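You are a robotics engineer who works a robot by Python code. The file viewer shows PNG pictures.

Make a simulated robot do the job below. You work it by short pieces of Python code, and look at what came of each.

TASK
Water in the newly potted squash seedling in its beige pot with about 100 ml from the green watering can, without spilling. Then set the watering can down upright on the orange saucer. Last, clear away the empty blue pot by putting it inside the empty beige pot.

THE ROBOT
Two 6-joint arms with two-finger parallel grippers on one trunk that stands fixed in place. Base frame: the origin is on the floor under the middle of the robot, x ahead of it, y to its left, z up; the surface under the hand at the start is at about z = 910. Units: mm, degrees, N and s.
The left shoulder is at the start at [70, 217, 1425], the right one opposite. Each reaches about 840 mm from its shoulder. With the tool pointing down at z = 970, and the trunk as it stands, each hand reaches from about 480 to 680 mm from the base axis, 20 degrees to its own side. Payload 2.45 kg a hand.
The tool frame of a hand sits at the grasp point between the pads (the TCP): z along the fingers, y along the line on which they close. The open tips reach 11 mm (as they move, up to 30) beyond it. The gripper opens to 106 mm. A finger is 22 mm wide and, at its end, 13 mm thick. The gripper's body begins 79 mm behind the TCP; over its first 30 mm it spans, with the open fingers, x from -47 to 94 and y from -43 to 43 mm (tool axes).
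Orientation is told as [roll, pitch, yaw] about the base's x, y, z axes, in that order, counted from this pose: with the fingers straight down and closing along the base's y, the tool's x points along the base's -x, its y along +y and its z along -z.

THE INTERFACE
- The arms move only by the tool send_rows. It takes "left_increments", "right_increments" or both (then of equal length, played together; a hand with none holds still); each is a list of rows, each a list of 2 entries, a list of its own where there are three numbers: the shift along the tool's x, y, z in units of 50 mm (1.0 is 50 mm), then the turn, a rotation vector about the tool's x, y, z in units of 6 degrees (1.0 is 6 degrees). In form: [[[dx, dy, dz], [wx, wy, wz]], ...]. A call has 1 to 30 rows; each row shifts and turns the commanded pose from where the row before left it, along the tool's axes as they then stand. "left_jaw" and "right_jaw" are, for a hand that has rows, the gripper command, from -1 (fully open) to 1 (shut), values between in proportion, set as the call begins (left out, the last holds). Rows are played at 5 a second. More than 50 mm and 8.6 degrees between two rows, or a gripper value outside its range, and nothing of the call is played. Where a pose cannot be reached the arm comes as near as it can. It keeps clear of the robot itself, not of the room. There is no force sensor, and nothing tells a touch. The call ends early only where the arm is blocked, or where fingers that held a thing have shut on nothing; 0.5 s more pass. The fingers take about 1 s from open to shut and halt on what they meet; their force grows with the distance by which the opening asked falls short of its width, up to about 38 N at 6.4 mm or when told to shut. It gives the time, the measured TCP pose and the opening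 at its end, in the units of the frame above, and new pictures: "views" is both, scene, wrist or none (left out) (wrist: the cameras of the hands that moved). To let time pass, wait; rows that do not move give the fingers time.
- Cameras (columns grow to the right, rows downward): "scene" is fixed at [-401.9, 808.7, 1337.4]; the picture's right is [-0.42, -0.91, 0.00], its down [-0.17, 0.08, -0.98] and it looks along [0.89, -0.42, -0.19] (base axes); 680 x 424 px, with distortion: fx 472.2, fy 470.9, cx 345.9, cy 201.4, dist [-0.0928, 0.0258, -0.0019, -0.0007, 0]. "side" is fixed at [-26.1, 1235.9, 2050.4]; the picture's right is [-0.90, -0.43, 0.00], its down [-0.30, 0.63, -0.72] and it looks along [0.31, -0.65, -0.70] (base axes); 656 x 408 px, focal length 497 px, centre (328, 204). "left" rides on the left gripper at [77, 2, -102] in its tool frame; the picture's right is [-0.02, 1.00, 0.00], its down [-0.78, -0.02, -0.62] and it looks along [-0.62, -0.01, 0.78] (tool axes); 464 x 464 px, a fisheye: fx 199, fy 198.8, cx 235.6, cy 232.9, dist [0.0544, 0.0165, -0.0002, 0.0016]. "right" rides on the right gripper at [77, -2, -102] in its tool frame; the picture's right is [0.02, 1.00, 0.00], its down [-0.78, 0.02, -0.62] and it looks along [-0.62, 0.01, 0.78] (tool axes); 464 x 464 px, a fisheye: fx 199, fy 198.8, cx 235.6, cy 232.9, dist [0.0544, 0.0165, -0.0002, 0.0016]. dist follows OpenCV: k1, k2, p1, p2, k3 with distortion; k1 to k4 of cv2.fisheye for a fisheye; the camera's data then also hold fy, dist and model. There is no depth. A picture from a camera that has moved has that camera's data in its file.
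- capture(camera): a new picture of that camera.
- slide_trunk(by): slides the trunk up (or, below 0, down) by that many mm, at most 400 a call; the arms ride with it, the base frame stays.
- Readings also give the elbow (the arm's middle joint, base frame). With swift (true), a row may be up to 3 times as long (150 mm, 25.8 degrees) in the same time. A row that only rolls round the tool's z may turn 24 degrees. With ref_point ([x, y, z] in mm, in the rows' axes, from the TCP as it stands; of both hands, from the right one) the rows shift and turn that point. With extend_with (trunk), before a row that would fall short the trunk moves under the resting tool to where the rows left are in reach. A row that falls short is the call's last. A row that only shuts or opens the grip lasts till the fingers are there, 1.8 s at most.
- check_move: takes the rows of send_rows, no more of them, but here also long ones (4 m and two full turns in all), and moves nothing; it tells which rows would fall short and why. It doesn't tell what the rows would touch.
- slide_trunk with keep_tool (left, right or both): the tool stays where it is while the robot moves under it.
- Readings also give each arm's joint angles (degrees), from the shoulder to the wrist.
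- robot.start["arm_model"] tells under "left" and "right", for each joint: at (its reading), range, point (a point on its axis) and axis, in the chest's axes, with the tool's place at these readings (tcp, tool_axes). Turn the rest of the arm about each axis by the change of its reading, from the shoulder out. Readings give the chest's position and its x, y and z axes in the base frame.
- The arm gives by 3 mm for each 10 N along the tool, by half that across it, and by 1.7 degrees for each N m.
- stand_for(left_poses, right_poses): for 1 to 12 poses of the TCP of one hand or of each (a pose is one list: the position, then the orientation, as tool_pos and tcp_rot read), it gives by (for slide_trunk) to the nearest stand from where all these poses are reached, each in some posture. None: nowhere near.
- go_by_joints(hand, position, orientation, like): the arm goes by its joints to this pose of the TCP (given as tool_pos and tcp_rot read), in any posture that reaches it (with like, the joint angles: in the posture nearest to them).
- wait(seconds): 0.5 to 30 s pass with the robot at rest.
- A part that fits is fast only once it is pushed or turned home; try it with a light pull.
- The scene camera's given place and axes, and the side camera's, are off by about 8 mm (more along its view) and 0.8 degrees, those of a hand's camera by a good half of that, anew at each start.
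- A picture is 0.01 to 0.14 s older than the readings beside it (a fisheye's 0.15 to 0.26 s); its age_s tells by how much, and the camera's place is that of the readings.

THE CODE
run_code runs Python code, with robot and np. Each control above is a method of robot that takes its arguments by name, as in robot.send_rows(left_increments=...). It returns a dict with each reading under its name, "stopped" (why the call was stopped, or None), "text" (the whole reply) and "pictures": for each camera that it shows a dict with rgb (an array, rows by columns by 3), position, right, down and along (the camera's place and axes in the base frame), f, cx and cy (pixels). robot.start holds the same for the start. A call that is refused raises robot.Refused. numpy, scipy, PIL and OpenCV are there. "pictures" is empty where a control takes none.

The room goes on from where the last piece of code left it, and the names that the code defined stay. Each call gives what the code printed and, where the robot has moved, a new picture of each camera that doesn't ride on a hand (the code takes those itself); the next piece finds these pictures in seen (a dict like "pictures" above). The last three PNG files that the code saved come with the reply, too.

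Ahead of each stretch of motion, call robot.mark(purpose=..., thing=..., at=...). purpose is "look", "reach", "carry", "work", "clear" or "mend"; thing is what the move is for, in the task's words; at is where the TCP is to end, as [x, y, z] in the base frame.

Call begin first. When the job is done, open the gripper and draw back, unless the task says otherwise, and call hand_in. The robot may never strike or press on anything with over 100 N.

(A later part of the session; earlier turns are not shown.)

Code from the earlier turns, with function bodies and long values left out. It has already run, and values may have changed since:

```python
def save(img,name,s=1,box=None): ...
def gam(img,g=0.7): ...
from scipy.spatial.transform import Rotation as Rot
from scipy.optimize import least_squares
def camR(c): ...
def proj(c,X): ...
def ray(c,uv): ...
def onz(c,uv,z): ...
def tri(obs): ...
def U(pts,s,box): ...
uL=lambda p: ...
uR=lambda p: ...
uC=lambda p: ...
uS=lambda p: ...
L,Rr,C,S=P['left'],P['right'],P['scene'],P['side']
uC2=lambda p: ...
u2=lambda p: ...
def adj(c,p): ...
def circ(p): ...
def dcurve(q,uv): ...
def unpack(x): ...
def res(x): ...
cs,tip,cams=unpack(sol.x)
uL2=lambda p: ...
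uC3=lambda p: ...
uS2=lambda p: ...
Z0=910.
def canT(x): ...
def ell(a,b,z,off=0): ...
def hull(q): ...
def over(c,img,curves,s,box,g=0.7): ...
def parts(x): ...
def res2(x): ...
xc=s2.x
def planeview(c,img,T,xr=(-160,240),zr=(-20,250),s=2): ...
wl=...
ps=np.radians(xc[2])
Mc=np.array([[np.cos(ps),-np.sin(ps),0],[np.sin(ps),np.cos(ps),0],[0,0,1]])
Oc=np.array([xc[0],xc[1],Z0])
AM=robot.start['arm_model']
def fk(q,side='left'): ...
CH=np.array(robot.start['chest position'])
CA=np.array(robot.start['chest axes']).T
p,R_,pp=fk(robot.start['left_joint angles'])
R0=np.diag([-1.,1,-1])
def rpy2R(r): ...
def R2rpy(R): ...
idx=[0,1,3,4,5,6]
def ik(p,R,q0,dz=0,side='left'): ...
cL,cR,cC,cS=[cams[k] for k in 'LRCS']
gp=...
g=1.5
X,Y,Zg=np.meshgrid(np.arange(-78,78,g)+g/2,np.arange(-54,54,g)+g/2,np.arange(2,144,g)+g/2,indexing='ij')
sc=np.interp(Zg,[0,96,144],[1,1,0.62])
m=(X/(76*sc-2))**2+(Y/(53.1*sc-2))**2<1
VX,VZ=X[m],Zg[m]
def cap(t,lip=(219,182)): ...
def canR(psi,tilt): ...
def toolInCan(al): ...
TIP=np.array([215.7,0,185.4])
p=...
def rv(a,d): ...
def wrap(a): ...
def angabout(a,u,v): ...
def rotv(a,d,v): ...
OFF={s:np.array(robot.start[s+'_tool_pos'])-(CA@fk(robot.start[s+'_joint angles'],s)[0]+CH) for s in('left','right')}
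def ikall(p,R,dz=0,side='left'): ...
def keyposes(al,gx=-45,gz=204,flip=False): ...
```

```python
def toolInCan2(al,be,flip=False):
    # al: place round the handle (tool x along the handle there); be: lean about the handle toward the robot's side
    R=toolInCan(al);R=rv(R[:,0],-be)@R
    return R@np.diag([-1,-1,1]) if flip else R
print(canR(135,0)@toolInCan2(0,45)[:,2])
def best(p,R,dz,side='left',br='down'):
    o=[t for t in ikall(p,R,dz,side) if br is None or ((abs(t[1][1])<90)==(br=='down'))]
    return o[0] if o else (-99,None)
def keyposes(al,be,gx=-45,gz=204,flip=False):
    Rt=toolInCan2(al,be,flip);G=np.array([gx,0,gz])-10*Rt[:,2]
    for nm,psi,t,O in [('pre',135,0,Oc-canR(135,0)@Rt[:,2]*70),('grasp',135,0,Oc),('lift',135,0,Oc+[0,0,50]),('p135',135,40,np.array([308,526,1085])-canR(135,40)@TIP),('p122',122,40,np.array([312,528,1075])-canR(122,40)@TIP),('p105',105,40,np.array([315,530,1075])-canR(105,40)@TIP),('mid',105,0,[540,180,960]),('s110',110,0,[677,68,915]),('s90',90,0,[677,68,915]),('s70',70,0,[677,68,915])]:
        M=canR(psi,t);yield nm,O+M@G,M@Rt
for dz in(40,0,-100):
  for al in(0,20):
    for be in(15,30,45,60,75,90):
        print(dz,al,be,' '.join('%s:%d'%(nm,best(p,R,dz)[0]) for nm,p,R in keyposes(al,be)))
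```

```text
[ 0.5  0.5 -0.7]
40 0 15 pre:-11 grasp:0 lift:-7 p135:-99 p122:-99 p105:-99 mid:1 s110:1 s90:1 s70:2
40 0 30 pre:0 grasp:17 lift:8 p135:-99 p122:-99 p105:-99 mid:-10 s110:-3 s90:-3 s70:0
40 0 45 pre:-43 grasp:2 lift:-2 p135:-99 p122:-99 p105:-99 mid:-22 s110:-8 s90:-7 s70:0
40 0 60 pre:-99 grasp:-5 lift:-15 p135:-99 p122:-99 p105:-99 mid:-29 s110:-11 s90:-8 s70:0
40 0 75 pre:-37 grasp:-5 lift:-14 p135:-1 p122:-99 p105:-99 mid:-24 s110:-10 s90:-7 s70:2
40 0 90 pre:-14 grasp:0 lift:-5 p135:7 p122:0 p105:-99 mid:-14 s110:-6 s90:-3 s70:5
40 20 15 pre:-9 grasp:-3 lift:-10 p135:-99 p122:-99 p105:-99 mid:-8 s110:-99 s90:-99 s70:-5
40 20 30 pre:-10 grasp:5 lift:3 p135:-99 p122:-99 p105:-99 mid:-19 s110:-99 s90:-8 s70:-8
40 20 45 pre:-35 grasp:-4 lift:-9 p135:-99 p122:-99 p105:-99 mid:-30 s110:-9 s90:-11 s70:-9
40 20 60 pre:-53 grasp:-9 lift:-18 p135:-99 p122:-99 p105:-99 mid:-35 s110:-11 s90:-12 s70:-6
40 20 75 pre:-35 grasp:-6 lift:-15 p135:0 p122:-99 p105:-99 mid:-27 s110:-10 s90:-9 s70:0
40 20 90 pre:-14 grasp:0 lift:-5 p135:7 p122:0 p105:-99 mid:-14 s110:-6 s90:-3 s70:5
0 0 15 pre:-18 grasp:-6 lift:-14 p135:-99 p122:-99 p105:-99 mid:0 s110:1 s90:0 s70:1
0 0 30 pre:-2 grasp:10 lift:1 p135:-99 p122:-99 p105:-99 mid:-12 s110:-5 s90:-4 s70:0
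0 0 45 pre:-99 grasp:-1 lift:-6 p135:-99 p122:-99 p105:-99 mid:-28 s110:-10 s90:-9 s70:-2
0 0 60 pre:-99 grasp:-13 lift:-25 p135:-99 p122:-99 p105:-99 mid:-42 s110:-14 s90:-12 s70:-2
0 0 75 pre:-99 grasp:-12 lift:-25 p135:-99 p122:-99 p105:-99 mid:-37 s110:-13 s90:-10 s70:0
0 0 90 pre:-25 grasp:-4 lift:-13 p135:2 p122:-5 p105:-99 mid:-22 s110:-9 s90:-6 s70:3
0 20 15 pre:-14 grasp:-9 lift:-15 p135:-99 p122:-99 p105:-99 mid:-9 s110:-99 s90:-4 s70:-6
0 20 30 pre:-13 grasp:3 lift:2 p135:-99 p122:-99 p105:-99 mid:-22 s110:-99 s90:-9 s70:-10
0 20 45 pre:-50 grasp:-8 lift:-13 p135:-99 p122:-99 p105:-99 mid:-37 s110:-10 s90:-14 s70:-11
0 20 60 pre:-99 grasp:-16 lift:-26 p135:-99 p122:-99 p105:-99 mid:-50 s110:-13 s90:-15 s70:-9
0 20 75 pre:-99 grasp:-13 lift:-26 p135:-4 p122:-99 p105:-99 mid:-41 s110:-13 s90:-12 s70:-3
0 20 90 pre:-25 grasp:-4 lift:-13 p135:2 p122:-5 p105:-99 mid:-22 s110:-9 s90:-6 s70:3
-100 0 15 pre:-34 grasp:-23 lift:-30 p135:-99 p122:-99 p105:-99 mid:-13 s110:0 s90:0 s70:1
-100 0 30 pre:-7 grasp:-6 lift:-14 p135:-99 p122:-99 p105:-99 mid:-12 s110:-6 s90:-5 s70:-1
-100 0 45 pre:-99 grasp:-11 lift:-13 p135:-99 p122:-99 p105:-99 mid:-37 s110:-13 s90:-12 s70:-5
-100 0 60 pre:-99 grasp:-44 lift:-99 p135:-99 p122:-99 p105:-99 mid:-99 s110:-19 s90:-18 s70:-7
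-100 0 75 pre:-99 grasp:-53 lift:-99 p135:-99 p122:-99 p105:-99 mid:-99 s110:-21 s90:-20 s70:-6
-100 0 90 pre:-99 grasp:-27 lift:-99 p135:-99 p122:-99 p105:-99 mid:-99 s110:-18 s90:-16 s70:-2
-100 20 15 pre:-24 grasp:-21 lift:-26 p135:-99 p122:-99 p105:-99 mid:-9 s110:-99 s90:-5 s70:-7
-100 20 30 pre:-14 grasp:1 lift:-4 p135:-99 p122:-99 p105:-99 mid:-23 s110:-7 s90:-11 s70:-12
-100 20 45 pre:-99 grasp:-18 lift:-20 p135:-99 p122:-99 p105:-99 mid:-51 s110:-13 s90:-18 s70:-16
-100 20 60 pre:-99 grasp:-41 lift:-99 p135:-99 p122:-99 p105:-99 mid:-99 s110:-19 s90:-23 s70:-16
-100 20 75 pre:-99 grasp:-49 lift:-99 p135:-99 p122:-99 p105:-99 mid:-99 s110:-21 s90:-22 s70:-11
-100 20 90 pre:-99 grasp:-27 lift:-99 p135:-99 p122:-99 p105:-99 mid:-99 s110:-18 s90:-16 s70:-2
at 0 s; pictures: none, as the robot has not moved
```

```python
import time
def ikv(p,R,dz,side='left',br='down'):
    # vectorised, approximate: p (n,3), R (n,3,3), dz (n,) -> margin (n,), q (n,7)
    m=AM[side];Pn=np.array(m['point']);A=np.array(m['axis']);A=A/np.maximum(np.linalg.norm(A,axis=1),1e-9)[:,None];at=np.array(m['at']);rg=np.array(m['range'])
    Rt0=np.array(m['tool_axes']).T;wt=Rt0.T@(Pn[5]-m['tcp'])
    R=CA.T@R;w=(p-OFF[side]-CH-np.outer(dz,[0,0,1]))@CA+R@wt-Pn[1]
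    q4=np.linspace(-12,160,700);v=rotv(A[3],q4-at[3],Pn[5]-Pn[3])+Pn[3]-Pn[1];Dv=np.linalg.norm(v,axis=1);i0=Dv.argmax()
    D=np.linalg.norm(w,axis=1);Q4=np.interp(-D,-Dv[i0:],q4[i0:]);v=rotv(A[3],Q4-at[3],Pn[5]-Pn[3])+Pn[3]-Pn[1]
    par=np.outer(v@A[1],A[1]);a=(v-par)@A[0];b=np.cross(A[1],v)@A[0];c=(w-par)@A[0];s=c/np.hypot(a,b)
    bad=(abs(s)>1)|(D>Dv.max());d=np.arccos(np.clip(s,-1,1))
    qa=wrap(at[1]+np.degrees(np.arctan2(b,a)+d));qb=wrap(at[1]+np.degrees(np.arctan2(b,a)-d))
    Q2=np.where((abs(qa)<abs(qb))==(br=='down'),qa,qb)
    RM=lambda a,d:Rot.from_rotvec(np.outer(np.radians(d),a)).as_matrix()
    def aab(a,u,v):
        u=u-np.outer(u@a,a);v=v-np.outer(v@a,a);return np.degrees(np.arctan2(np.cross(u,v)@a,(u*v).sum(1)))
    D1=aab(A[0],rotv(A[1],Q2-at[1],v),w);R3=RM(A[0],D1)@RM(A[1],Q2-at[1])@RM(A[3],Q4-at[3])
    W=R3.transpose(0,2,1)@R@Rt0.T;z=W@A[6];aa=(A[6]-A[5]*(A[5]@A[6]))@A[4];bb=np.cross(A[5],A[6])@A[4];out=[]
    for s_ in(1,-1):
        D6=np.degrees(np.arctan2(bb,aa)+s_*np.arccos(np.clip(z@A[4]/np.hypot(aa,bb),-1,1)))
        D5=aab(A[4],rotv(A[5],D6,A[6]),z);W7=(RM(A[4],D5)@RM(A[5],D6)).transpose(0,2,1)@W;D7=aab(A[6],np.tile(A[5],(len(z),1)),W7@A[5])
        q=wrap(np.stack([at[0]+D1,Q2,0*Q2,Q4,at[4]+D5,at[5]+D6,at[6]+D7],1));out.append(q)
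    q=np.where((out[0][:,5]<out[1][:,5])[:,None],out[0],out[1])
    mg=np.minimum(q-rg[:,0],rg[:,1]-q)[:,[0,1,3,4,5]].min(1);mg=np.minimum(mg,abs(abs(Q2)-90)/2);mg=np.minimum(mg,(Q4-q4[i0])/2);mg[bad]=-99
    return mg,q
def scan(al,be,br,gx=-35,gz=207):
    Rt=toolInCan2(al,be);G=np.array([gx,0,gz])-10*Rt[:,2];o=[]
    for nm,psis,t in[('g',[135],0),('p',np.arange(40,215,10),40),('s',np.arange(-30,190,10),0)]:
        Ps,Dz=[a.ravel() for a in np.meshgrid(psis,np.arange(40,-601,-40))]
        M=Rot.from_euler('ZY',np.stack([Ps,0*Ps+t],1),degrees=True).as_matrix()
        if nm=='g':O=Oc
        elif nm=='p':O=np.stack([278-45*np.cos(np.radians(Ps)),563-45*np.sin(np.radians(Ps)),0*Ps+1080],1)-M@TIP
        else:O=np.array([677,68,915])
        mg,q=ikv(O+M@G,M@Rt,Dz,'left',br);i=mg.argmax();o.append('%s %3d(%3d,%4d)'%(nm,mg[i],Ps[i],Dz[i]))
        o.append(mg[i])
    return o
for br in('down','up'):
  for al in range(-60,61,15):
    for be in range(-45,121,15):
        o=scan(al,be,br)
        if min(o[1::2])>-3 or (br=='up' and min(o[1],o[3])>3):print(br,al,be,*o[::2])
```

```text
down -60 -45 g  11(135,-120) p  25( 40,-520) s  26(170,-240)
down -60 -30 g  21(135,  40) p  20( 40,-520) s  24(150,-200)
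down -60 -15 g  14(135,-440) p  20(150,-560) s  23(130,-200)
down -60 0 g  10(135,-480) p  21(210,-600) s  22(110, -40)
down -60 15 g  11(135,-480) p  24(210,-600) s  23( 90,-160)
down -60 30 g  12(135,  40) p  27(200,-600) s  24( 70,-120)
down -60 45 g  15(135,  40) p  31(180,-600) s  25( 60,-200)
down -60 60 g  18(135,  40) p  33(180,-560) s  28( 40,-160)
down -60 75 g   7(135,  40) p  33(180,-520) s  29( 30,-280)
down -60 90 g   1(135,  40) p  32(160,  40) s  31( 20,-320)
down -60 105 g   1(135,  40) p  27(160,  40) s  32(  0,-320)
down -60 120 g   3(135,  40) p  23(150,  40) s  32(-10,-360)
down -45 -45 g   4(135,  40) p  21( 40,-520) s  25(170,-200)
down -45 -30 g  21(135,  40) p  16(200,-480) s  22(150,-120)
down -45 -15 g  13(135,  40) p  19(190,-520) s  20(130, -40)
down -45 0 g  10(135,-360) p  22(210,-560) s  19(100, -80)
down -45 15 g   2(135,-360) p  25(210,-560) s  20( 80, -40)
down -45 30 g  11(135,  40) p  28(200,-560) s  22( 60, -40)
down -45 45 g  11(135,  40) p  29(190,-560) s  24( 50, -80)
down -45 60 g  16(135,  40) p  31(190,-520) s  27( 40,-160)
down -45 75 g   4(135,  40) p  30(180,-520) s  29( 30,-240)
down -45 90 g   1(135,  40) p  32(160,  40) s  31( 20,-320)
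down -45 105 g   2(135,  40) p  28(160,  40) s  31(  0,-360)
down -45 120 g   6(135,  40) p  25(160,-480) s  31(-10,-400)
down -30 -45 g  -2(135,  40) p  16( 40,-520) s  23(180,-160)
down -30 -30 g  13(135,  40) p  14(210,-440) s  20(160,-120)
down -30 -15 g  19(135,  40) p  16(210,-480) s  16(140, -40)
down -30 0 g  14(135,  40) p  17(200,-520) s  15(100, -40)
down -30 15 g  14(135,  40) p  21(210,-520) s  16( 70,  40)
down -30 30 g  10(135,  40) p  22(210,-480) s  19( 50,  40)
down -30 45 g  10(135,  40) p  25(210,-480) s  22( 40,  40)
down -30 60 g  10(135,  40) p  26(190,-520) s  26( 30, -40)
down -30 75 g   2(135,-560) p  30(180,  40) s  29( 20,-120)
down -30 90 g   1(135,  40) p  32(160,  40) s  31( 20,-320)
down -30 105 g   4(135,  40) p  30(160,  40) s  31( 10,-360)
down -30 120 g   8(135,  40) p  30(160,-400) s  29(  0,-400)
down -15 -30 g  -1(135,  40) p  11(210,-320) s  18(180, -80)
down -15 -15 g   7(135,  40) p  11(200,-320) s  13(170,-160)
down -15 0 g  15(135,  40) p  11(190,-320) s  10(100, -80)
down -15 15 g  18(135,  40) p  13(210,-480) s  13( 40,  40)
down -15 30 g  13(135,  40) p  16(210,-480) s  17( 30,  40)
down -15 45 g  12(135,  40) p  20(210,-440) s  21( 30,  40)
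down -15 60 g   1(135,  40) p  23(190,  40) s  25( 20, -40)
down -15 75 g   1(135,-600) p  30(170,  40) s  29( 20,-160)
down -15 90 g   1(135,  40) p  32(160,  40) s  31( 20,-320)
down -15 105 g   6(135,  40) p  33(170,-440) s  31( 10,-360)
down -15 120 g  11(135,  40) p  33(160,-320) s  28(  0,-400)
down 0 15 g   0(135,  40) p   9(210,-200) s  13(-10,  40)
down 0 30 g  15(135,  40) p  11(200,-440) s  18(  0,  40)
down 0 45 g   4(135,  40) p  17(210,  40) s  22( 10,  40)
down 0 60 g  -2(135,-440) p  21(180,  40) s  26( 20, -80)
down 0 75 g   3(135,-600) p  28(170,  40) s  29( 20,-200)
down 0 90 g   1(135,  40) p  32(160,  40) s  31( 20,-320)
down 0 105 g   7(135,  40) p  36(170,-440) s  30( 10,-360)
down 0 120 g  13(135,  40) p  36(160,-240) s  27( 10,-400)
down 15 30 g   9(135,  40) p  13(210,  40) s  19(-10,  40)
down 15 45 g  -2(135,  40) p  16(180,  40) s  23(  0,  40)
down 15 60 g  -1(135,-480) p  17(170,  40) s  27( 10, -40)
down 15 75 g   1(135,-600) p  25(170,  40) s  30( 10,-120)
down 15 90 g   1(135,  40) p  32(160,  40) s  31( 20,-320)
down 15 105 g   9(135,  40) p  37(170,-440) s  30( 20,-360)
down 15 120 g  13(135,   0) p  37(160,-440) s  27( 20,-400)
down 30 30 g   3(135,  40) p  12(160,  40) s  23(-30,  40)
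down 30 60 g  -1(135,-560) p  14(160,  40) s  28(  0, -40)
down 30 75 g   0(135,-600) p  25(160,  40) s  31( 10,-200)
down 30 90 g   1(135,  40) p  32(160,  40) s  31( 20,-320)
down 30 105 g  10(135,  40) p  37(170,-480) s  30( 20,-360)
down 30 120 g  15(135, -80) p  37(160,   0) s  27( 30,-400)
down 45 30 g   2(135,  40) p   3(210,  40) s  27(-30,   0)
down 45 45 g  -1(135,-480) p   5(210,  40) s  28(-10, -80)
down 45 60 g   2(135,-600) p  12(150,  40) s  30(  0,-160)
down 45 75 g  -2(135,-600) p  25(160,  40) s  31( 10,-240)
down 45 90 g   1(135,  40) p  32(160,  40) s  30( 20,-320)
down 45 105 g  11(135,  40) p  37(160,-480) s  30( 20,-360)
down 45 120 g  19(135, -80) p  37(150,  40) s  28( 30,-400)
down 60 30 g   2(135,  40) p   4(200,  40) s  31(-30,-120)
down 60 45 g   1(135,-560) p   3(200,  40) s  31(-20,-120)
down 60 60 g   0(135,-600) p  13(150,  40) s  32(-10,-120)
down 60 90 g   1(135,  40) p  32(160,  40) s  30( 20,-320)
down 60 105 g  12(135,  40) p  36(160,-520) s  29( 30,-320)
down 60 120 g  24(135, -40) p  35(160,-600) s  28( 40,-360)
up -60 -45 g   9(135, -80) p  13(170,-360) s -28(160,-240)
up -60 -30 g   6(135,-520) p  17(150,-480) s -30(140,-200)
up -60 -15 g   7(135,-400) p  17(120,-520) s -31(110,-200)
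up -60 0 g   7(135,-440) p  17(100,-560) s -32( 90,-200)
up -60 15 g  16(135,-480) p  18(170,-560) s -31( 70,-200)
up -60 30 g  17(135,-480) p  18(180,-520) s -30( 60,-200)
up -60 45 g   6(135,-440) p  18(210,-400) s -28( 40,-240)
up -45 -45 g   5(135, -40) p  12(160,-320) s -30(160,-200)
up -45 -15 g  10(135,-320) p  18(210,-520) s -99(-30,  40)
up -45 0 g  10(135,-360) p  17(190,-520) s -99(-30,  40)
up -45 15 g  17(135,-400) p  18(210,-480) s -99(-30,  40)
up -45 30 g  15(135,-400) p  18(170,-480) s -32( 40,-160)
up -30 -15 g  14(135,-200) p  17(200,-440) s -99(-30,  40)
up -30 0 g  17(135,-280) p  18(180,-440) s -99(-30,  40)
up -30 15 g  15(135,-280) p  18(170,-440) s -99(-30,  40)
up -30 30 g   6(135,-280) p  18(190,-400) s -99(-30,  40)
up -15 -15 g   6(135,-120) p  18(210,-400) s -99(-30,  40)
up -15 0 g  11(135, -80) p  17(180,-360) s -99(-30,  40)
up -15 15 g   8(135, -80) p  18(200,-360) s -99(-30,  40)
at 0 s; pictures: none, as the robot has not moved
```

```python
def toolInCan3(al,be,ga,flip=False):
    R=toolInCan2(al,be);R=rv(R[:,1],ga)@R
    return R@np.diag([-1,-1,1]) if flip else R
def one(p,R,dz,br='down'):
    mg,q=ikv(np.array([p],float),np.array([R]),np.array([dz]),'left',br);return mg[0],q[0]
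def pourO(psi,t,tipw=(316,534,1078)): return np.array(tipw)-canR(psi,t)@TIP
for dz in(0,40):
  for ga in(0,10,20,30):
    Rt=toolInCan3(20,90,ga);G=np.array([-42,0,205])-10*Rt[:,2];s=''
    for nm,psi,t,O in [('pre',135,0,Oc-canR(135,0)@Rt[:,2]*70),('g',135,0,Oc),('lift',135,0,Oc+[0,0,60])]+[('p%d'%h,h,39,pourO(h,39)) for h in(125,135,145,160)]+[('m%d'%h,h,0,[540,180,960]) for h in(100,80)]+[('s%d'%h,h,0,[677,68,915]) for h in(110,90,70)]:
        M=canR(psi,t);s+=' %s:%d'%(nm,one(O+M@G,M@Rt,dz)[0])
    print(dz,ga,(canR(135,0)@Rt[:,2]).round(2).tolist(),s)
for flip in(False,True):
    Rt=toolInCan3(20,90,20,flip);G=np.array([-42,0,205])-10*Rt[:,2]
    for nm,psi,t,O in [('pre',135,0,Oc-canR(135,0)@Rt[:,2]*70),('g',135,0,Oc),('p',140,39,pourO(140,39)),('s',80,0,[677,68,915])]:
        M=canR(psi,t);print(flip,nm,O+M@G,one(O+M@G,M@Rt,40))
for dz in(40,0,-100,-200):
  for c,z in(((304,757),1015),((304,757),1150),((450,600),1160),((583,427),1160),((583,427),1020)):
    print(dz,c,z,' '.join('%d:%d'%(a,one([c[0]+70*np.cos(np.radians(a)),c[1]+70*np.sin(np.radians(a)),z],rpy2R([0,0,a-90])@rv([1,0,0],7),dz)[0]) for a in range(-180,180,30)))
```

```text
0 0 [0.71, 0.71, -0.0]  pre:-25 g:-4 lift:-15 p125:-2 p135:4 p145:13 p160:28 m100:-18 m80:6 s110:-9 s90:-6 s70:4
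0 10 [0.58, 0.81, 0.06]  pre:-21 g:-5 lift:-14 p125:-1 p135:8 p145:18 p160:29 m100:-22 m80:-5 s110:-8 s90:-8 s70:0
0 20 [0.44, 0.89, 0.12]  pre:-15 g:-3 lift:-11 p125:2 p135:11 p145:19 p160:21 m100:-23 m80:-14 s110:-99 s90:-9 s70:-8
0 30 [0.28, 0.94, 0.17]  pre:-10 g:-1 lift:-7 p125:-6 p135:8 p145:18 p160:12 m100:-20 m80:-18 s110:-99 s90:-8 s70:-6
40 0 [0.71, 0.71, -0.0]  pre:-14 g:0 lift:-7 p125:3 p135:10 p145:18 p160:32 m100:-10 m80:9 s110:-6 s90:-3 s70:6
40 10 [0.58, 0.81, 0.06]  pre:-13 g:0 lift:-7 p125:4 p135:12 p145:22 p160:29 m100:-14 m80:0 s110:-99 s90:-5 s70:1
40 20 [0.44, 0.89, 0.12]  pre:-9 g:0 lift:-6 p125:7 p135:13 p145:19 p160:22 m100:-15 m80:-6 s110:-99 s90:-5 s70:-13
40 30 [0.28, 0.94, 0.17]  pre:-5 g:1 lift:-3 p125:0 p135:10 p145:18 p160:13 m100:-14 m80:-13 s110:-99 s90:-99 s70:-3
False pre [ 428.5  216.7 1105.6] (np.float64(-9.738563659213185), array([ -14.3,  -32.7,    0. ,   83.3, -138.4,  -71.7,    4.7]))
False g [ 459.1  279.1 1113.8] (np.float64(0.1785979713516781), array([  -9.7,  -22.8,    0. ,   86.4, -126.1,  -67.8,   -1.8]))
False p [ 456.4  403.9 1256.5] (np.float64(16.476406148788783), array([ -5.1,  -6.5,   0. , 121.3, -79.8, -71. , -12.4]))
False s [ 659.9   25.1 1118.8] (np.float64(-4.378154139003186), array([  12.4,  -27.4,    0. ,   57.3, -160.8,  -33.3,   26.1]))
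True pre [ 428.5  216.7 1105.6] (np.float64(-9.729874709542628), array([ -14.3,  -32.7,    0. ,   83.3, -138.4,  -71.7, -175.3]))
True g [ 459.1  279.1 1113.8] (np.float64(0.18383749798510962), array([  -9.7,  -22.8,    0. ,   86.4, -126. ,  -67.8,  178.2]))
True p [ 456.4  403.9 1256.5] (np.float64(16.470123241199417), array([ -5.1,  -6.5,   0. , 121.3, -79.8, -71. , 167.6]))
True s [ 659.9   25.1 1118.8] (np.float64(-4.376501404797864), array([  12.5,  -27.4,    0. ,   57.2, -160.8,  -33.3, -153.9]))
40 (304, 757) 1015 -180:7 -150:-99 -120:-99 -90:5 -60:14 -30:-99 0:-99 30:-99 60:-99 90:-99 120:-99 150:-99
40 (304, 757) 1150 -180:-99 -150:-99 -120:-99 -90:-99 -60:-99 -30:11 0:-99 30:-99 60:-99 90:-99 120:-99 150:-99
40 (450, 600) 1160 -180:-99 -150:-99 -120:-99 -90:13 -60:5 -30:5 0:10 30:-99 60:-99 90:10 120:11 150:-99
40 (583, 427) 1160 -180:8 -150:2 -120:0 -90:0 -60:5 -30:5 0:-99 30:-99 60:-99 90:11 120:8 150:10
40 (583, 427) 1020 -180:26 -150:22 -120:20 -90:21 -60:9 -30:-99 0:-99 30:-99 60:-99 90:-99 120:18 150:27
0 (304, 757) 1015 -180:-99 -150:-99 -120:-99 -90:-99 -60:10 -30:10 0:-99 30:-99 60:-99 90:-99 120:-99 150:-99
0 (304, 757) 1150 -180:-99 -150:-99 -120:-99 -90:-99 -60:-99 -30:10 0:-99 30:-99 60:-99 90:-99 120:-99 150:-99
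0 (450, 600) 1160 -180:-99 -150:-99 -120:-99 -90:9 -60:0 -30:0 0:7 30:-99 60:-99 90:10 120:9 150:-99
0 (583, 427) 1160 -180:3 -150:-2 -120:-6 -90:-4 -60:0 -30:8 0:-99 30:-99 60:-99 90:6 120:3 150:5
0 (583, 427) 1020 -180:20 -150:16 -120:13 -90:14 -60:15 -30:-99 0:-99 30:-99 60:-99 90:3 120:22 150:22
-100 (304, 757) 1015 -180:-99 -150:-99 -120:-99 -90:-99 -60:-99 -30:11 0:-99 30:-99 60:-99 90:-99 120:-99 150:-99
-100 (304, 757) 1150 -180:-99 -150:-99 -120:-99 -90:-99 -60:-99 -30:1 0:-99 30:-99 60:-99 90:-99 120:-99 150:-99
-100 (450, 600) 1160 -180:-99 -150:-99 -120:-99 -90:-5 -60:-12 -30:-10 0:-2 30:-99 60:-99 90:0 120:1 150:-99
-100 (583, 427) 1160 -180:-10 -150:-16 -120:-18 -90:-15 -60:-9 -30:1 0:-99 30:-99 60:-99 90:-4 120:-8 150:-8
-100 (583, 427) 1020 -180:8 -150:2 -120:0 -90:0 -60:5 -30:5 0:-99 30:-99 60:-99 90:11 120:8 150:10
-200 (304, 757) 1015 -180:-99 -150:-99 -120:-99 -90:-99 -60:-99 -30:6 0:-99 30:-99 60:-99 90:-99 120:-99 150:-99
-200 (304, 757) 1150 -180:-99 -150:-99 -120:-99 -90:-99 -60:-99 -30:-9 0:-99 30:-99 60:-99 90:-99 120:-99 150:0
-200 (450, 600) 1160 -180:-99 -150:-99 -120:-10 -90:-24 -60:-23 -30:-16 0:-99 30:-99 60:-99 90:-99 120:-13 150:-4
-200 (583, 427) 1160 -180:-24 -150:-27 -120:-27 -90:-23 -60:-14 -30:-99 0:-99 30:-99 60:-99 90:-8 120:-17 150:-20
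-200 (583, 427) 1020 -180:-4 -150:-10 -120:-13 -90:-11 -60:-6 -30:4 0:-99 30:-99 60:-99 90:0 120:-3 150:-2
at 0 s; pictures: none, as the robot has not moved
```

```python
for al,be in((20,90),(20,80),(10,90)):
 for dz in(0,40):
  for ga in(-10,-20,-30,-40):
    Rt=toolInCan3(al,be,ga);G=np.array([-42,0,205])-10*Rt[:,2];s=''
    for nm,psi,t,O in [('pre',135,0,Oc-canR(135,0)@Rt[:,2]*70),('g',135,0,Oc),('lift',135,0,Oc+[0,0,60])]+[('p%d'%h,h,39,pourO(h,39)) for h in(125,135,145,160)]+[('m%d'%h,h,0,[540,180,960]) for h in(100,80)]+[('s%d'%h,h,0,[677,68,915]) for h in(110,90,70)]:
        M=canR(psi,t);s+=' %s:%d'%(nm,one(O+M@G,M@Rt,dz)[0])
    print(al,be,dz,ga,(canR(135,0)@Rt[:,2]).round(2).tolist(),s)
for flip in(False,True):
    Rt=toolInCan3(20,90,-20,flip);G=np.array([-42,0,205])-10*Rt[:,2]
    for nm,psi,t,O in [('pre',135,0,Oc-canR(135,0)@Rt[:,2]*70),('g',135,0,Oc),('p',145,39,pourO(145,39)),('s',90,0,[677,68,915])]:
        M=canR(psi,t);print(flip,nm,O+M@G,one(O+M@G,M@Rt,40))
```

```text
20 90 0 -10 [0.81, 0.58, -0.06]  pre:-25 g:0 lift:-10 p125:-99 p135:3 p145:10 p160:23 m100:-9 m80:20 s110:-9 s90:-2 s70:9
20 90 0 -20 [0.89, 0.44, -0.12]  pre:-13 g:9 lift:2 p125:-99 p135:-99 p145:9 p160:20 m100:3 m80:21 s110:-7 s90:2 s70:14
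20 90 0 -30 [0.94, 0.28, -0.17]  pre:6 g:15 lift:4 p125:-99 p135:-99 p145:-99 p160:18 m100:18 m80:24 s110:-2 s90:8 s70:19
20 90 0 -40 [0.97, 0.11, -0.22]  pre:3 g:12 lift:3 p125:-99 p135:-99 p145:-99 p160:8 m100:20 m80:29 s110:2 s90:13 s70:22
20 90 40 -10 [0.81, 0.58, -0.06]  pre:-12 g:4 lift:-2 p125:4 p135:9 p145:16 p160:28 m100:-3 m80:20 s110:-6 s90:0 s70:11
20 90 40 -20 [0.89, 0.44, -0.12]  pre:-3 g:12 lift:7 p125:-99 p135:10 p145:15 p160:25 m100:7 m80:27 s110:-3 s90:4 s70:15
20 90 40 -30 [0.94, 0.28, -0.17]  pre:14 g:22 lift:11 p125:-99 p135:-99 p145:16 p160:24 m100:19 m80:30 s110:0 s90:9 s70:19
20 90 40 -40 [0.97, 0.11, -0.22]  pre:11 g:20 lift:9 p125:-99 p135:-99 p145:2 p160:19 m100:26 m80:33 s110:4 s90:14 s70:22
20 80 0 -10 [0.76, 0.61, -0.22]  pre:-99 g:-6 lift:-22 p125:-99 p135:-99 p145:5 p160:18 m100:-21 m80:13 s110:-12 s90:-6 s70:5
20 80 0 -20 [0.84, 0.47, -0.27]  pre:-45 g:3 lift:-7 p125:-99 p135:-99 p145:-99 p160:14 m100:-4 m80:16 s110:-10 s90:-1 s70:11
20 80 0 -30 [0.9, 0.31, -0.31]  pre:-2 g:10 lift:1 p125:-99 p135:-99 p145:-99 p160:7 m100:12 m80:19 s110:-5 s90:5 s70:17
20 80 0 -40 [0.93, 0.14, -0.34]  pre:-2 g:9 lift:0 p125:-99 p135:-99 p145:-99 p160:-99 m100:18 m80:25 s110:0 s90:11 s70:20
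20 80 40 -10 [0.76, 0.61, -0.22]  pre:-29 g:0 lift:-11 p125:-99 p135:3 p145:10 p160:22 m100:-12 m80:15 s110:-9 s90:-3 s70:7
20 80 40 -20 [0.84, 0.47, -0.27]  pre:-18 g:8 lift:0 p125:-99 p135:-99 p145:9 p160:19 m100:0 m80:22 s110:-6 s90:1 s70:13
20 80 40 -30 [0.9, 0.31, -0.31]  pre:6 g:17 lift:7 p125:-99 p135:-99 p145:-99 p160:18 m100:14 m80:25 s110:-2 s90:7 s70:17
20 80 40 -40 [0.93, 0.14, -0.34]  pre:4 g:15 lift:5 p125:-99 p135:-99 p145:-99 p160:7 m100:23 m80:30 s110:2 s90:12 s70:21
10 90 0 -10 [0.82, 0.58, -0.03]  pre:-21 g:1 lift:-8 p125:-99 p135:4 p145:11 p160:24 m100:-7 m80:21 s110:-8 s90:-1 s70:10
10 90 0 -20 [0.9, 0.43, -0.06]  pre:-7 g:11 lift:5 p125:-99 p135:6 p145:12 p160:22 m100:6 m80:23 s110:-5 s90:3 s70:15
10 90 0 -30 [0.96, 0.26, -0.09]  pre:10 g:18 lift:7 p125:-99 p135:-99 p145:13 p160:22 m100:20 m80:27 s110:-1 s90:9 s70:20
10 90 0 -40 [0.99, 0.09, -0.11]  pre:9 g:17 lift:6 p125:-99 p135:-99 p145:-99 p160:18 m100:24 m80:32 s110:4 s90:15 s70:23
10 90 40 -10 [0.82, 0.58, -0.03]  pre:-10 g:5 lift:-1 p125:5 p135:10 p145:17 p160:29 m100:-1 m80:21 s110:-5 s90:0 s70:11
10 90 40 -20 [0.9, 0.43, -0.06]  pre:0 g:14 lift:10 p125:0 p135:13 p145:18 p160:28 m100:9 m80:30 s110:-2 s90:5 s70:16
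10 90 40 -30 [0.96, 0.26, -0.09]  pre:17 g:25 lift:14 p125:-99 p135:14 p145:20 p160:28 m100:21 m80:33 s110:1 s90:11 s70:20
10 90 40 -40 [0.99, 0.09, -0.11]  pre:14 g:24 lift:13 p125:-99 p135:7 p145:17 p160:24 m100:30 m80:34 s110:6 s90:16 s70:23
False pre [ 392.1  253.  1124.4] (np.float64(-3.172927519327004), array([ -46.3,  -26.2,    0. ,  124.3, -141.9,  -13.4,   16.8]))
False g [ 454.6  283.6 1116.2] (np.float64(12.687932964992683), array([-32.1, -10.3,   0. , 117.4, -93.3, -21.3, -22.2]))
False p [ 461.9  420.4 1254.3] (np.float64(15.729110344890614), array([-29.7,  37.3,   0. , 128.3, -64.4, -58. ,  19.3]))
False s [ 667.6   29.2 1121.2] (np.float64(4.810688032144526), array([  8.3, -18.2,   0. ,  78.9,  55.3, -16. , 176.5]))
True pre [ 392.1  253.  1124.4] (np.float64(-3.179049531928058), array([ -46.3,  -26.2,    0. ,  124.2, -141.9,  -13.4, -163.2]))
True g [ 454.6  283.6 1116.2] (np.float64(12.678017318676211), array([-32.1, -10.3,   0. , 117.4, -93.3, -21.3, 157.9]))
True p [ 461.9  420.4 1254.3] (np.float64(15.734375518349793), array([ -29.7,   37.2,    0. ,  128.3,  -64.4,  -58. , -160.8]))
True s [ 667.6   29.2 1121.2] (np.float64(4.8067907174222455), array([  8.3, -18.2,   0. ,  78.9,  55.4, -16. ,  -3.5]))
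at 0 s; pictures: none, as the robot has not moved
```

```python
from scipy.interpolate import PchipInterpolator as PC
def pose(O,psi,t,Rt,G): M=canR(psi,t);return np.asarray(O,float)+M@G,M@Rt
for al,be,ga in((12,90,-22),(12,90,-28)):
    Rt=toolInCan3(al,be,ga);G=np.array([-30,0,209])-10*Rt[:,2];print(al,be,ga)
    for nm,psi,t,O in [('pre',130,0,Oc+[-80,0,15]),('pre2',125,0,Oc+[-130,-10,20]),('g',135,0,Oc),('lift',135,5,Oc+[10,0,50]),('t20',135,20,Oc+[40,0,100]),('p34',136,34,pourO(136,34,(312,526,1088))),('p39',136,39,pourO(136,39,(312,526,1085))),
        ('u',125,15,[490,270,1020]),('u',110,0,[510,230,990]),('u',95,0,[510,230,990]),('m',90,0,[560,160,975]),('m',75,0,[560,160,975]),('m',80,0,[620,100,965]),('m',60,0,[620,100,965]),('s',80,0,[677,68,955]),('s',80,0,[677,68,913]),('s',40,0,[677,68,913])]:
        p,R=pose(O,psi,t,Rt,G);mg,q=one(p,R,43);print(' ',nm,psi,p,round(mg),q)
Rt=toolInCan3(12,90,-22);G=np.array([-30,0,209])-10*Rt[:,2]
for nm,psi,t,O in [('pre',130,0,Oc+[-80,0,15]),('pre2',125,0,Oc+[-130,-10,20]),('g',135,0,Oc),('lift',135,5,Oc+[10,0,50]),('t20',135,20,Oc+[40,0,100]),('p39',136,39,pourO(136,39,(312,526,1085))),('s',80,0,[677,68,913])]:
    p,R=pose(O,psi,t,Rt,G);print(nm,robot.stand_for(left_poses=[[*map(float,p),*map(float,R2rpy(R))]])['text'])
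```

```text
12 90 -22
  pre 130 [ 363.6  291.6 1134.8] 13 [ -52.9    1.4    0.   128.1 -115.8  -21.7   18.8]
  pre2 125 [ 311.3  280.8 1139.8] 1 [ -64.9    5.6    0.   131.2 -133.6  -25.5   39.4]
  g 135 [ 445.8  292.5 1119.8] 18 [-34.3  -4.5   0.  117.6 -98.9 -21.3  -3.9]
  lift 135 [ 442.8  305.5 1171.3] 17 [-36.4   0.1   0.  126.7 -82.5 -23.3 -13.5]
  t20 135 [ 434.   344.4 1216.1] 12 [-39.6  21.5   0.  131.5 -78.6 -37.3  11.5]
  p34 136 [ 440.1  389.4 1243.6] 14 [-40.2  43.3   0.  130.2 -74.  -54.1  36.2]
  p39 136 [ 429.8  399.3 1256.3] 12 [-44.3  53.8   0.  131.8 -71.9 -63.9  46.1]
  u 125 [ 465.9  288.3 1229.4] 11 [-34.3  11.2   0.  133.1 -62.9 -21.8 -16.7]
  u 110 [ 510.3  202.1 1199.8] 18 [ -25.6   -5.4    0.   126.4   12.9  -15.9 -118.8]
  u 95 [ 503.1  203.  1199.8] 18 [ -26.1   19.4    0.   125.6   41.1  -13.4 -124.6]
  m 90 [ 550.7  133.7 1184.8] 21 [ -14.6   -2.2    0.   115.4   54.9  -27.1 -156.9]
  m 75 [ 544.2  137.  1184.8] 33 [ -10.8   12.6    0.   111.1   79.9  -34.9 -166.9]
  m 80 [ 606.3   75.7 1174.8] 16 [  -0.8   -6.6    0.   100.    62.1  -35.3 -168.6]
  m 60 [ 598.8   81.8 1174.8] 29 [   7.4    5.5    0.    90.7   83.7  -52.9 -177.6]
  s 80 [ 663.3   43.7 1164.8] 13 [  10.3  -10.2    0.    84.5   63.4  -32.  -174.4]
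  s 80 [ 663.3   43.7 1122.8] 14 [ 10.9  -9.1   0.   76.4  76.4 -29.5 171.7]
  s 40 [ 650.9   58.2 1122.8] 13 [ 37.7   4.3   0.   37.7  92.9 -74.5 155. ]
12 90 -28
  pre 130 [ 363.3  292.6 1135. ] 11 [ -54.7   12.6    0.   129.1 -107.6  -22.9   18.5]
  pre2 125 [ 311.1  281.8 1140. ] -1 [ -66.8   18.7    0.   131.9 -123.1  -28.6   36.4]
  g 135 [ 445.5  293.5 1120. ] 25 [-36.    2.9   0.  119.3 -89.9 -18.8  -6.3]
  lift 135 [ 442.5  306.5 1171.4] 16 [-38.4  10.5   0.  127.9 -75.7 -23.7 -11.4]
  t20 135 [ 433.6  345.4 1216. ] 13 [-42.9  34.4   0.  131.1 -79.2 -40.5  21.9]
  p34 136 [ 439.8  390.3 1243.2] 16 [-44.5  54.3   0.  128.4 -76.9 -57.7  47.2]
  p39 136 [ 429.5  400.2 1255.8] 12 [-49.4  65.9   0.  129.5 -74.2 -69.5  56.7]
  u 125 [ 465.7  289.3 1229.4] 11 [-36.4  25.3   0.  133.  -65.3 -24.1  -2.9]
  u 110 [ 510.4  203.1 1200. ] 17 [ -25.1    4.9    0.   126.9   19.2  -17.8 -115.1]
  u 95 [ 503.4  203.9 1200. ] 20 [ -25.2   28.2    0.   124.3   57.3  -13.2 -132.4]
  m 90 [ 551.2  134.6 1185. ] 27 [ -12.6    4.2    0.   114.3   61.5  -30.9 -156.6]
  m 75 [ 544.9  137.7 1185. ] 36 [  -7.9   16.5    0.   108.5   85.6  -40.2 -168.2]
  m 80 [ 606.9   76.5 1175. ] 20 [   1.8   -2.5    0.    98.1   66.7  -40.8 -168.4]
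  m 60 [ 599.6   82.4 1175. ] 30 [  11.2    7.3    0.    86.4   86.   -59.3 -178.3]
  s 80 [ 663.9   44.5 1165. ] 16 [  13.    -6.9    0.    82.4   67.   -38.2 -174.4]
  s 80 [ 663.9   44.5 1123. ] 17 [ 13.5  -6.2   0.   74.4  77.3 -35.9 173.6]
  s 40 [ 651.9   58.4 1123. ] -99 [ 53.1   4.5   0.   10.9  91.2 -80.8 144. ]
pre by: 0.0
pre2 by: None
g by: 0.0
lift by: 0.0
t20 by: 0.0
p39 by: -500.0
s by: 0.0
at 0 s; pictures: scene, side
```

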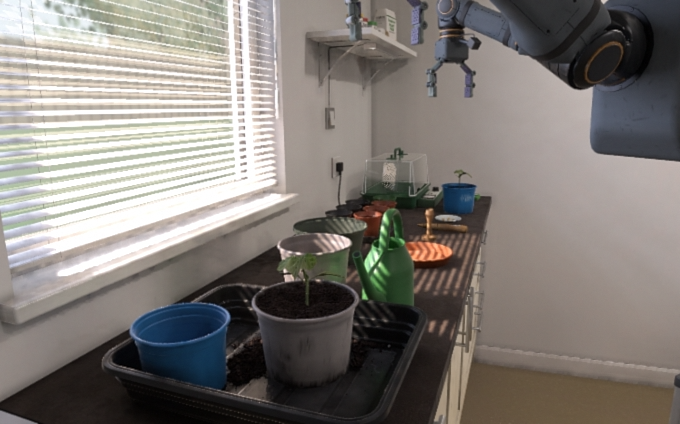

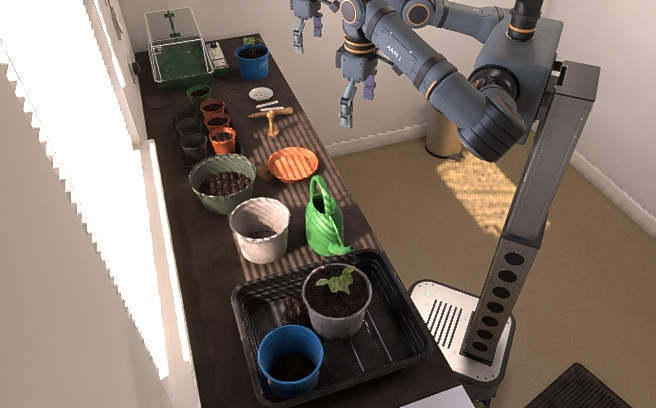

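```python
from scipy.spatial import cKDTree
def potpts(c,r0,z0):
    return np.vstack([circ([c[0],c[1],z,np.interp(z,[z0,c[2]-6,c[2]-5,c[2]+2],[r0,c[3]-1,c[3]+3,c[3]+3])])[::2] for z in np.r_[np.arange(z0,c[2]-5,6),c[2]-4,c[2]+2]])
def seg(a,b,n=40): return np.linspace(a,b,n)
OBS={'beige':potpts(cs['beige'],68,910),'seed':potpts(cs['seed'],68,913),'green':potpts(gp,80,910),'blue':potpts(cs['blue'],58,913),
 'tray':np.vstack([seg([255,355,990],[535,628,990],150),seg([255,355,990],[215,362,990]),seg([215,362,990],[20,570,990],100)]),
 'plant':np.vstack([seg([262,500,1066],[274,511,1070]),seg([274,511,1070],[279,532,1072]),seg([279,532,1072],[278,563,1060]),seg([278,563,1030],[278,563,1085]),seg([278,563,1060],[318,572,1072]),seg([318,572,1072],[325,592,1067]),seg([253,554,1100],[286,591,1100])])}
KD={k:cKDTree(v) for k,v in OBS.items()}
sp=PC([0,1,2,3],[[70,0,32],[105,0,65],[155,0,118],[215.7,0,185.4]])(np.linspace(0,3,60));spr=np.linspace(15,8,60)
cb=np.vstack([ell(76*s,53*s,z)[::6] for z,s in[(0,.3),(0,.55),(0,.8),(0,1),(10,1),(25,1),(45,1),(70,1),(96,1),(120,.81),(144,.62)]])
CP=np.vstack([cb,sp]);CR=np.r_[np.zeros(len(cb)),spr]
def clear(O,M): 
    X=O+CP@M.T;return {k:int((t.query(X)[0]-CR).min()) for k,t in KD.items()}
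for ga in(-18,-24):
  Rt=toolInCan3(12,90,ga);G=np.array([-30,0,209])-10*Rt[:,2]
  for h in(132,136,140):
    for t in(33,41):
        O=pourO(h,t,(314,524,1078));p,R=pose(O,h,t,Rt,G);mg,q=one(p,R,43)
        print(ga,h,t,round(mg),q,clear(O,canR(h,t)),[robot.stand_for(left_poses=[[*map(float,p-[0,0,d]),*map(float,R2rpy(R))]])['text'] for d in(43,20)])
def fkw(q,dz,side='left'):
    p,R,pp=fk(q,side);return CA@p+CH+OFF[side]+[0,0,dz],CA@R,pp@CA.T+CH+[0,0,dz]
Rt=toolInCan3(12,90,-22);G=np.array([-30,0,209])-10*Rt[:,2]
p,R=pose(Oc+[-70,-15,15],128,0,Rt,G);mg,q1=one(p,R,43);q0=np.array(robot.start['left_joint angles']);print(p,q1)
a=fkw(q0,43)[0]
for s in np.linspace(0,1,11):
    x,R_,pp=fkw(q0+s*(q1-q0),43);t=np.clip((x-a)@(p-a)/((p-a)@(p-a)),0,1);print(x,R_[:,2].round(2).tolist(),pp[3],round(np.linalg.norm(x-a-t*(p-a))))
```

```text
-18 132 33 14 [-40.4  35.5   0.  130.4 -76.9 -48.7  32.8] {'beige': 1, 'seed': 22, 'green': 149, 'blue': 160, 'tray': 53, 'plant': 28} ['by: 0.0', 'by: 0.0']
-18 132 41 10 [-47.2  56.    0.  134.  -71.  -66.7  48.7] {'beige': 16, 'seed': 28, 'green': 170, 'blue': 160, 'tray': 67, 'plant': 28} ['by: 0.0', 'by: 0.0']
-18 136 33 15 [-35.9  30.1   0.  128.7 -75.7 -47.9  27.4] {'beige': 0, 'seed': 22, 'green': 138, 'blue': 160, 'tray': 53, 'plant': 28} ['by: 0.0', 'by: 0.0']
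-18 136 41 11 [-41.5  46.1   0.  132.5 -71.3 -61.6  41.6] {'beige': 6, 'seed': 28, 'green': 161, 'blue': 160, 'tray': 67, 'plant': 28} ['by: 0.0', 'by: 0.0']
-18 140 33 17 [-31.7  25.9   0.  126.6 -74.9 -48.3  23. ] {'beige': 1, 'seed': 22, 'green': 129, 'blue': 160, 'tray': 53, 'plant': 28} ['by: 0.0', 'by: 0.0']
-18 140 41 13 [-36.5  38.8   0.  130.8 -71.2 -59.2  35.8] {'beige': 1, 'seed': 28, 'green': 155, 'blue': 160, 'tray': 67, 'plant': 28} ['by: 0.0', 'by: 0.0']
-24 132 33 15 [-44.1  46.1   0.  128.8 -80.2 -51.5  43.8] {'beige': 1, 'seed': 22, 'green': 149, 'blue': 160, 'tray': 53, 'plant': 28} ['by: 0.0', 'by: 0.0']
-24 132 41 10 [-52.7  69.2   0.  131.6 -72.9 -73.6  59.6] {'beige': 16, 'seed': 28, 'green': 170, 'blue': 160, 'tray': 67, 'plant': 28} ['by: 0.0', 'by: -500.0']
-24 136 33 17 [-39.5  39.8   0.  127.4 -78.7 -49.3  38. ] {'beige': 0, 'seed': 22, 'green': 138, 'blue': 160, 'tray': 53, 'plant': 28} ['by: 0.0', 'by: 0.0']
-24 136 41 14 [-46.   56.8   0.  130.5 -74.3 -65.4  52.3] {'beige': 6, 'seed': 28, 'green': 161, 'blue': 160, 'tray': 67, 'plant': 28} ['by: 0.0', 'by: 0.0']
-24 140 33 18 [-35.2  34.8   0.  125.7 -77.4 -48.5  32.8] {'beige': 1, 'seed': 22, 'green': 129, 'blue': 160, 'tray': 53, 'plant': 28} ['by: 0.0', 'by: 0.0']
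-24 140 41 15 [-40.7  48.4   0.  129.1 -74.3 -61.2  46.1] {'beige': 1, 'seed': 28, 'green': 155, 'blue': 160, 'tray': 67, 'plant': 28} ['by: 0.0', 'by: 0.0']
[ 372.7  276.2 1134.8] [ -51.5   -2.4    0.   127.6 -122.7  -17.5   22.4]
[ 311.6  393.  1499.3] [0.0, 0.0, -1.0] [  26.1  484.7 1591.2] 0
[ 395.2  429.7 1430.9] [0.17, 0.14, -0.98] [  68.4  505.1 1543.9] 93
[ 464.6  452.6 1366.2] [0.35, 0.26, -0.9] [  96.2  513.3 1485.2] 166
[ 514.7  461.6 1309.6] [0.52, 0.34, -0.78] [ 106.4  509.  1420.8] 214
[ 541.9  458.4 1264.1] [0.67, 0.4, -0.63] [  98.2  492.4 1357.3] 237
[ 545.3  445.5 1230.7] [0.78, 0.44, -0.45] [  72.9  464.1 1301. ] 234
[ 527.6  424.3 1208.3] [0.85, 0.45, -0.27] [  34.   425.4 1257.5] 208
[ 494.9  394.9 1193.4] [0.89, 0.45, -0.12] [ -13.4  377.8 1230.8] 165
[ 454.8  358.  1180.7] [0.91, 0.41, -0.02] [ -63.   323.4 1222.7] 112
[ 413.6  316.4 1163.3] [0.94, 0.35, 0.0] [-108.5  264.5 1233.2] 55
[ 372.7  276.3 1134.9] [0.96, 0.28, -0.08] [-143.9  203.5 1259.6] 0
at 0 s; pictures: scene, side
```

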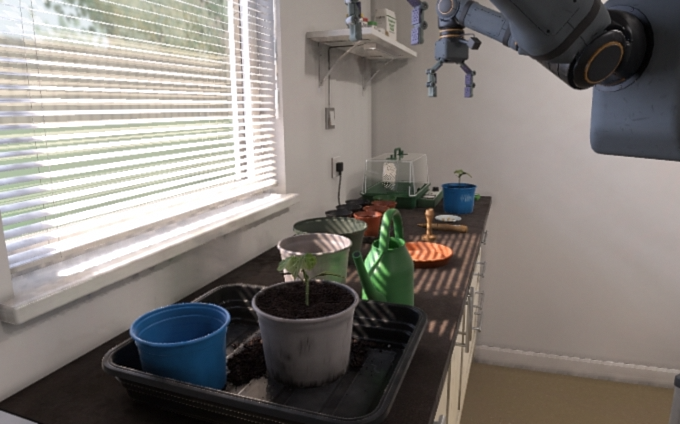

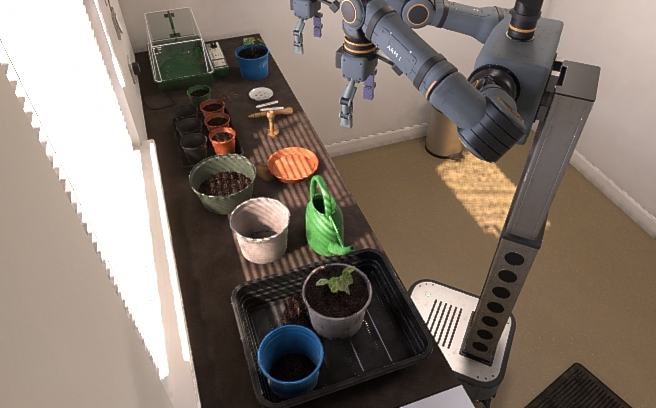

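```python
def box(x,y,z,st=14):
    g=np.meshgrid(*[np.linspace(a,b,max(2,int((b-a)/st)+1)) for a,b in(x,y,z)]);return np.stack([a.ravel() for a in g],1)
def handpts(op):
    h=op/2;tipz=np.interp(op,[0,50,106],[30,27,11])
    return np.vstack([box((-11,11),(h,h+13),(tipz-38,tipz),8),box((-11,11),(-h-13,-h),(tipz-38,tipz),8),box((-15,15),(h-5,h+28),(-79,tipz-35)),box((-15,15),(-h-28,-h+5),(-79,tipz-35)),box((-47,47),(-43,43),(-230,-79),22),box((47,100),(-25,25),(-130,-79),18)])
Hw=parts(xc)[2]
canw=np.vstack([Oc+CP@Mc.T,Hw]);KDall=cKDTree(np.vstack([canw]+list(OBS.values())))
HP106,HP50=handpts(106),handpts(55)
def pathstat(qa,qb,HP,n=15):
    X=[];cl=[]
    for s in np.linspace(0,1,n):
        x,R_,pp=fkw(qa+s*(qb-qa),43);X.append(x);cl.append(KDall.query(x+HP@R_.T,distance_upper_bound=90)[0].min()-10)
    X=np.array(X);a,b=X[0],X[-1];t=np.clip((X-a)@(b-a)/((b-a)@(b-a)),0,1)
    return np.linalg.norm(np.diff(X,axis=0),axis=1).sum(),np.linalg.norm(X-a-np.outer(t,b-a),axis=1).max(),min(cl)
Rt=toolInCan3(12,90,-18);G=np.array([-30,0,209])-10*Rt[:,2]
pg,Rg=pose(Oc,xc[2],0,Rt,G);print(pg,one(pg,Rg,43))
Rp=rv([0,0,1],-6)@Rg;pp_=pg+np.array([-72,-14,6]);mg,qp=one(pp_,Rp,43);print(pp_,qp,KDall.query(pp_+HP50@Rp.T)[0].min()-10,KDall.query(pp_+HP106@Rp.T)[0].min()-10)
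rng=np.random.default_rng(0);cands=[];t0=time.time()
while time.time()-t0<25:
    qv=rng.uniform([-58,-8,0,124,-125,-50,-30],[-30,45,0,139,-50,-15,60])
    l1,d1,c1=pathstat(q0,qv,HP106)
    if d1>188 or c1<40: continue
    l2,d2,c2=pathstat(qv,qp,HP50,6)
    if c2>18:cands.append((l1+l2,d1,c1,c2,qv))
cands.sort(key=lambda t:t[0])
for c in cands[:12]:
    x,R_,_=fkw(c[4],43);print(np.array(c[:4]),c[4],x,R_[:,2].round(2).tolist(),robot.stand_for(left_poses=[[*map(float,x-[0,0,43]),*map(float,R2rpy(R_))]])['text'])
```

```text
[ 446.3  292.  1119.6] (np.float64(13.971623708001061), array([ -32.9,   -9. ,    0. ,  116. , -104.9,  -23.8,   -1.9]))
[ 374.3  278.  1125.6] [ -49.3   -9.1    0.   124.5 -129.9  -19.7   25. ] 23.27769430968879 18.83736025642574
[636.8 172.5  43.2  19.6] [-55.4  40.2   0.  137.5 -83.3 -49.4 -16.3] [ 382.7  337.9 1218.8] [0.95, 0.3, 0.04] by: 0.0
[647.6 180.9  49.8  20.3] [-55.7  37.9   0.  135.7 -89.5 -49.9 -13.4] [ 376.3  344.1 1219. ] [0.94, 0.32, 0.09] by: 0.0
[660.8 188.   41.3  22.6] [-57.3  33.2   0.  131.  -89.6 -48.2 -26.8] [ 355.4  363.3 1168.7] [0.92, 0.39, -0.01] by: 0.0
[670.6 179.   63.3  19.3] [-51.4  28.    0.  136.7 -98.3 -49.  -25.1] [ 378.5  346.2 1258.1] [0.89, 0.4, 0.23] by: 0.0
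[671.5 164.9  41.3  18.8] [-49.2  20.1   0.  138.7 -95.8 -46.8   2.9] [ 377.2  351.8 1264.9] [0.85, 0.49, 0.21] by: 0.0
[672.3 171.5  44.1  18.6] [ -44.6   -0.5    0.   138.1 -106.3  -29.1   46.3] [ 396.   322.2 1264. ] [0.86, 0.47, 0.19] by: 0.0
[676.1 184.1  49.2  19.5] [ -46.5    4.3    0.   137.3 -110.4  -31.5   55.2] [ 390.9  320.1 1262. ] [0.88, 0.43, 0.22] by: 0.0
[677.2 186.2  40.6  20.5] [ -51.2   16.2    0.   134.2 -104.5  -46.6  -12.5] [ 361.6  356.1 1234.5] [0.84, 0.51, 0.2] by: 0.0
[680.2 185.2  53.2  19.3] [ -48.5   14.8    0.   138.8 -105.4  -35.1  -28.2] [ 391.2  316.  1271.8] [0.91, 0.35, 0.24] by: 0.0
[681.2 175.2  45.8  19.1] [ -42.2   -2.2    0.   138.5 -108.5  -21.    54. ] [ 416.1  297.6 1276.3] [0.91, 0.37, 0.21] by: 0.0
[681.7 183.6  47.2  19.5] [ -45.2   -7.2    0.   137.2 -116.6  -28.6   24.4] [ 386.6  323.8 1261.8] [0.83, 0.52, 0.2] by: 0.0
[683.1 184.   54.5  18.1] [ -44.9    4.     0.   137.6 -111.9  -30.3  -28.6] [ 398.   315.4 1274.3] [0.88, 0.41, 0.25] by: 0.0
at 0 s; pictures: scene, side
```

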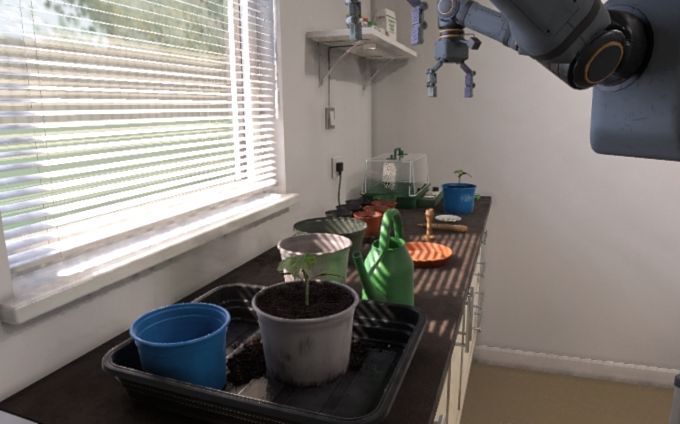

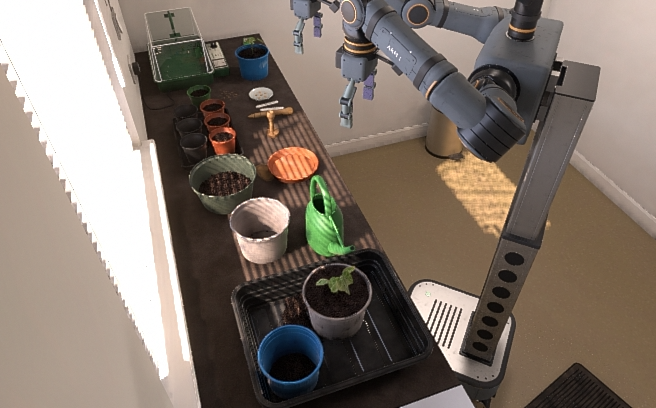

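```python
qv=np.array([-53,32,0,136.5,-93,-48,-25.]);print(pathstat(q0,qv,HP106,31))
xv,Rv,_=fkw(qv,43);print(xv,R2rpy(Rv))
fl=lambda v:[float(a) for a in v]
robot.mark(purpose='reach',thing='green watering can',at=fl(pg))
r=robot.slide_trunk(by=42);print(r['text'])
r=robot.go_by_joints(hand='left',position=fl(xv),orientation=fl(R2rpy(Rv)),like=fl(qv));print(r['text'])
def cap_(c):
    r=robot.capture(camera=c);return r['pictures'][c]
V1=cap_('left');rV1=r;save(gam(V1['rgb']),'l.png',2.5)
```

```text
(np.float64(524.7140578372137), np.float64(178.4805255972301), np.float64(56.387095926706934))
[ 380.8  342.5 1238.2] [102.9  46.8 -59.3]
clock: 1.3
left_tool_pos: [312.3, 392.4, 1499.1]
left_tcp_rot: [-0.1, 0.2, 0.0]
left_opening: 106.1
left_joint angles: [32.8, 115.2, 0.0, 114.5, 125.9, -110.1, 23.6]
left_elbow: [26.4, 487.3, 1588.8]
right_tool_pos: [626.9, 14.8, 1418.2]
right_tcp_rot: [-0.2, 0.2, 0.1]
right_opening: 106.0
right_joint angles: [95.9, -22.1, 0.0, 20.2, 2.4, -115.6, 23.0]
right_elbow: [342.9, -106.6, 1524.1]
trunk travel left (down, up): [-939.0, 1.0]
chest position: [5.1, 2.7, 1467.1]
chest axes: [[1.0, 0.0, -0.0032], [0.0, 1.0, -0.002], [0.0032, 0.002, 1.0]]
Traceback (most recent call last):
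  File "code17", line 7, in <module>
    r=robot.go_by_joints(hand='left',position=fl(xv),orientation=fl(R2rpy(Rv)),like=fl(qv));print(r['text'])
Refused: it found no way there; nothing moved
at 1 s; pictures: scene, side
```

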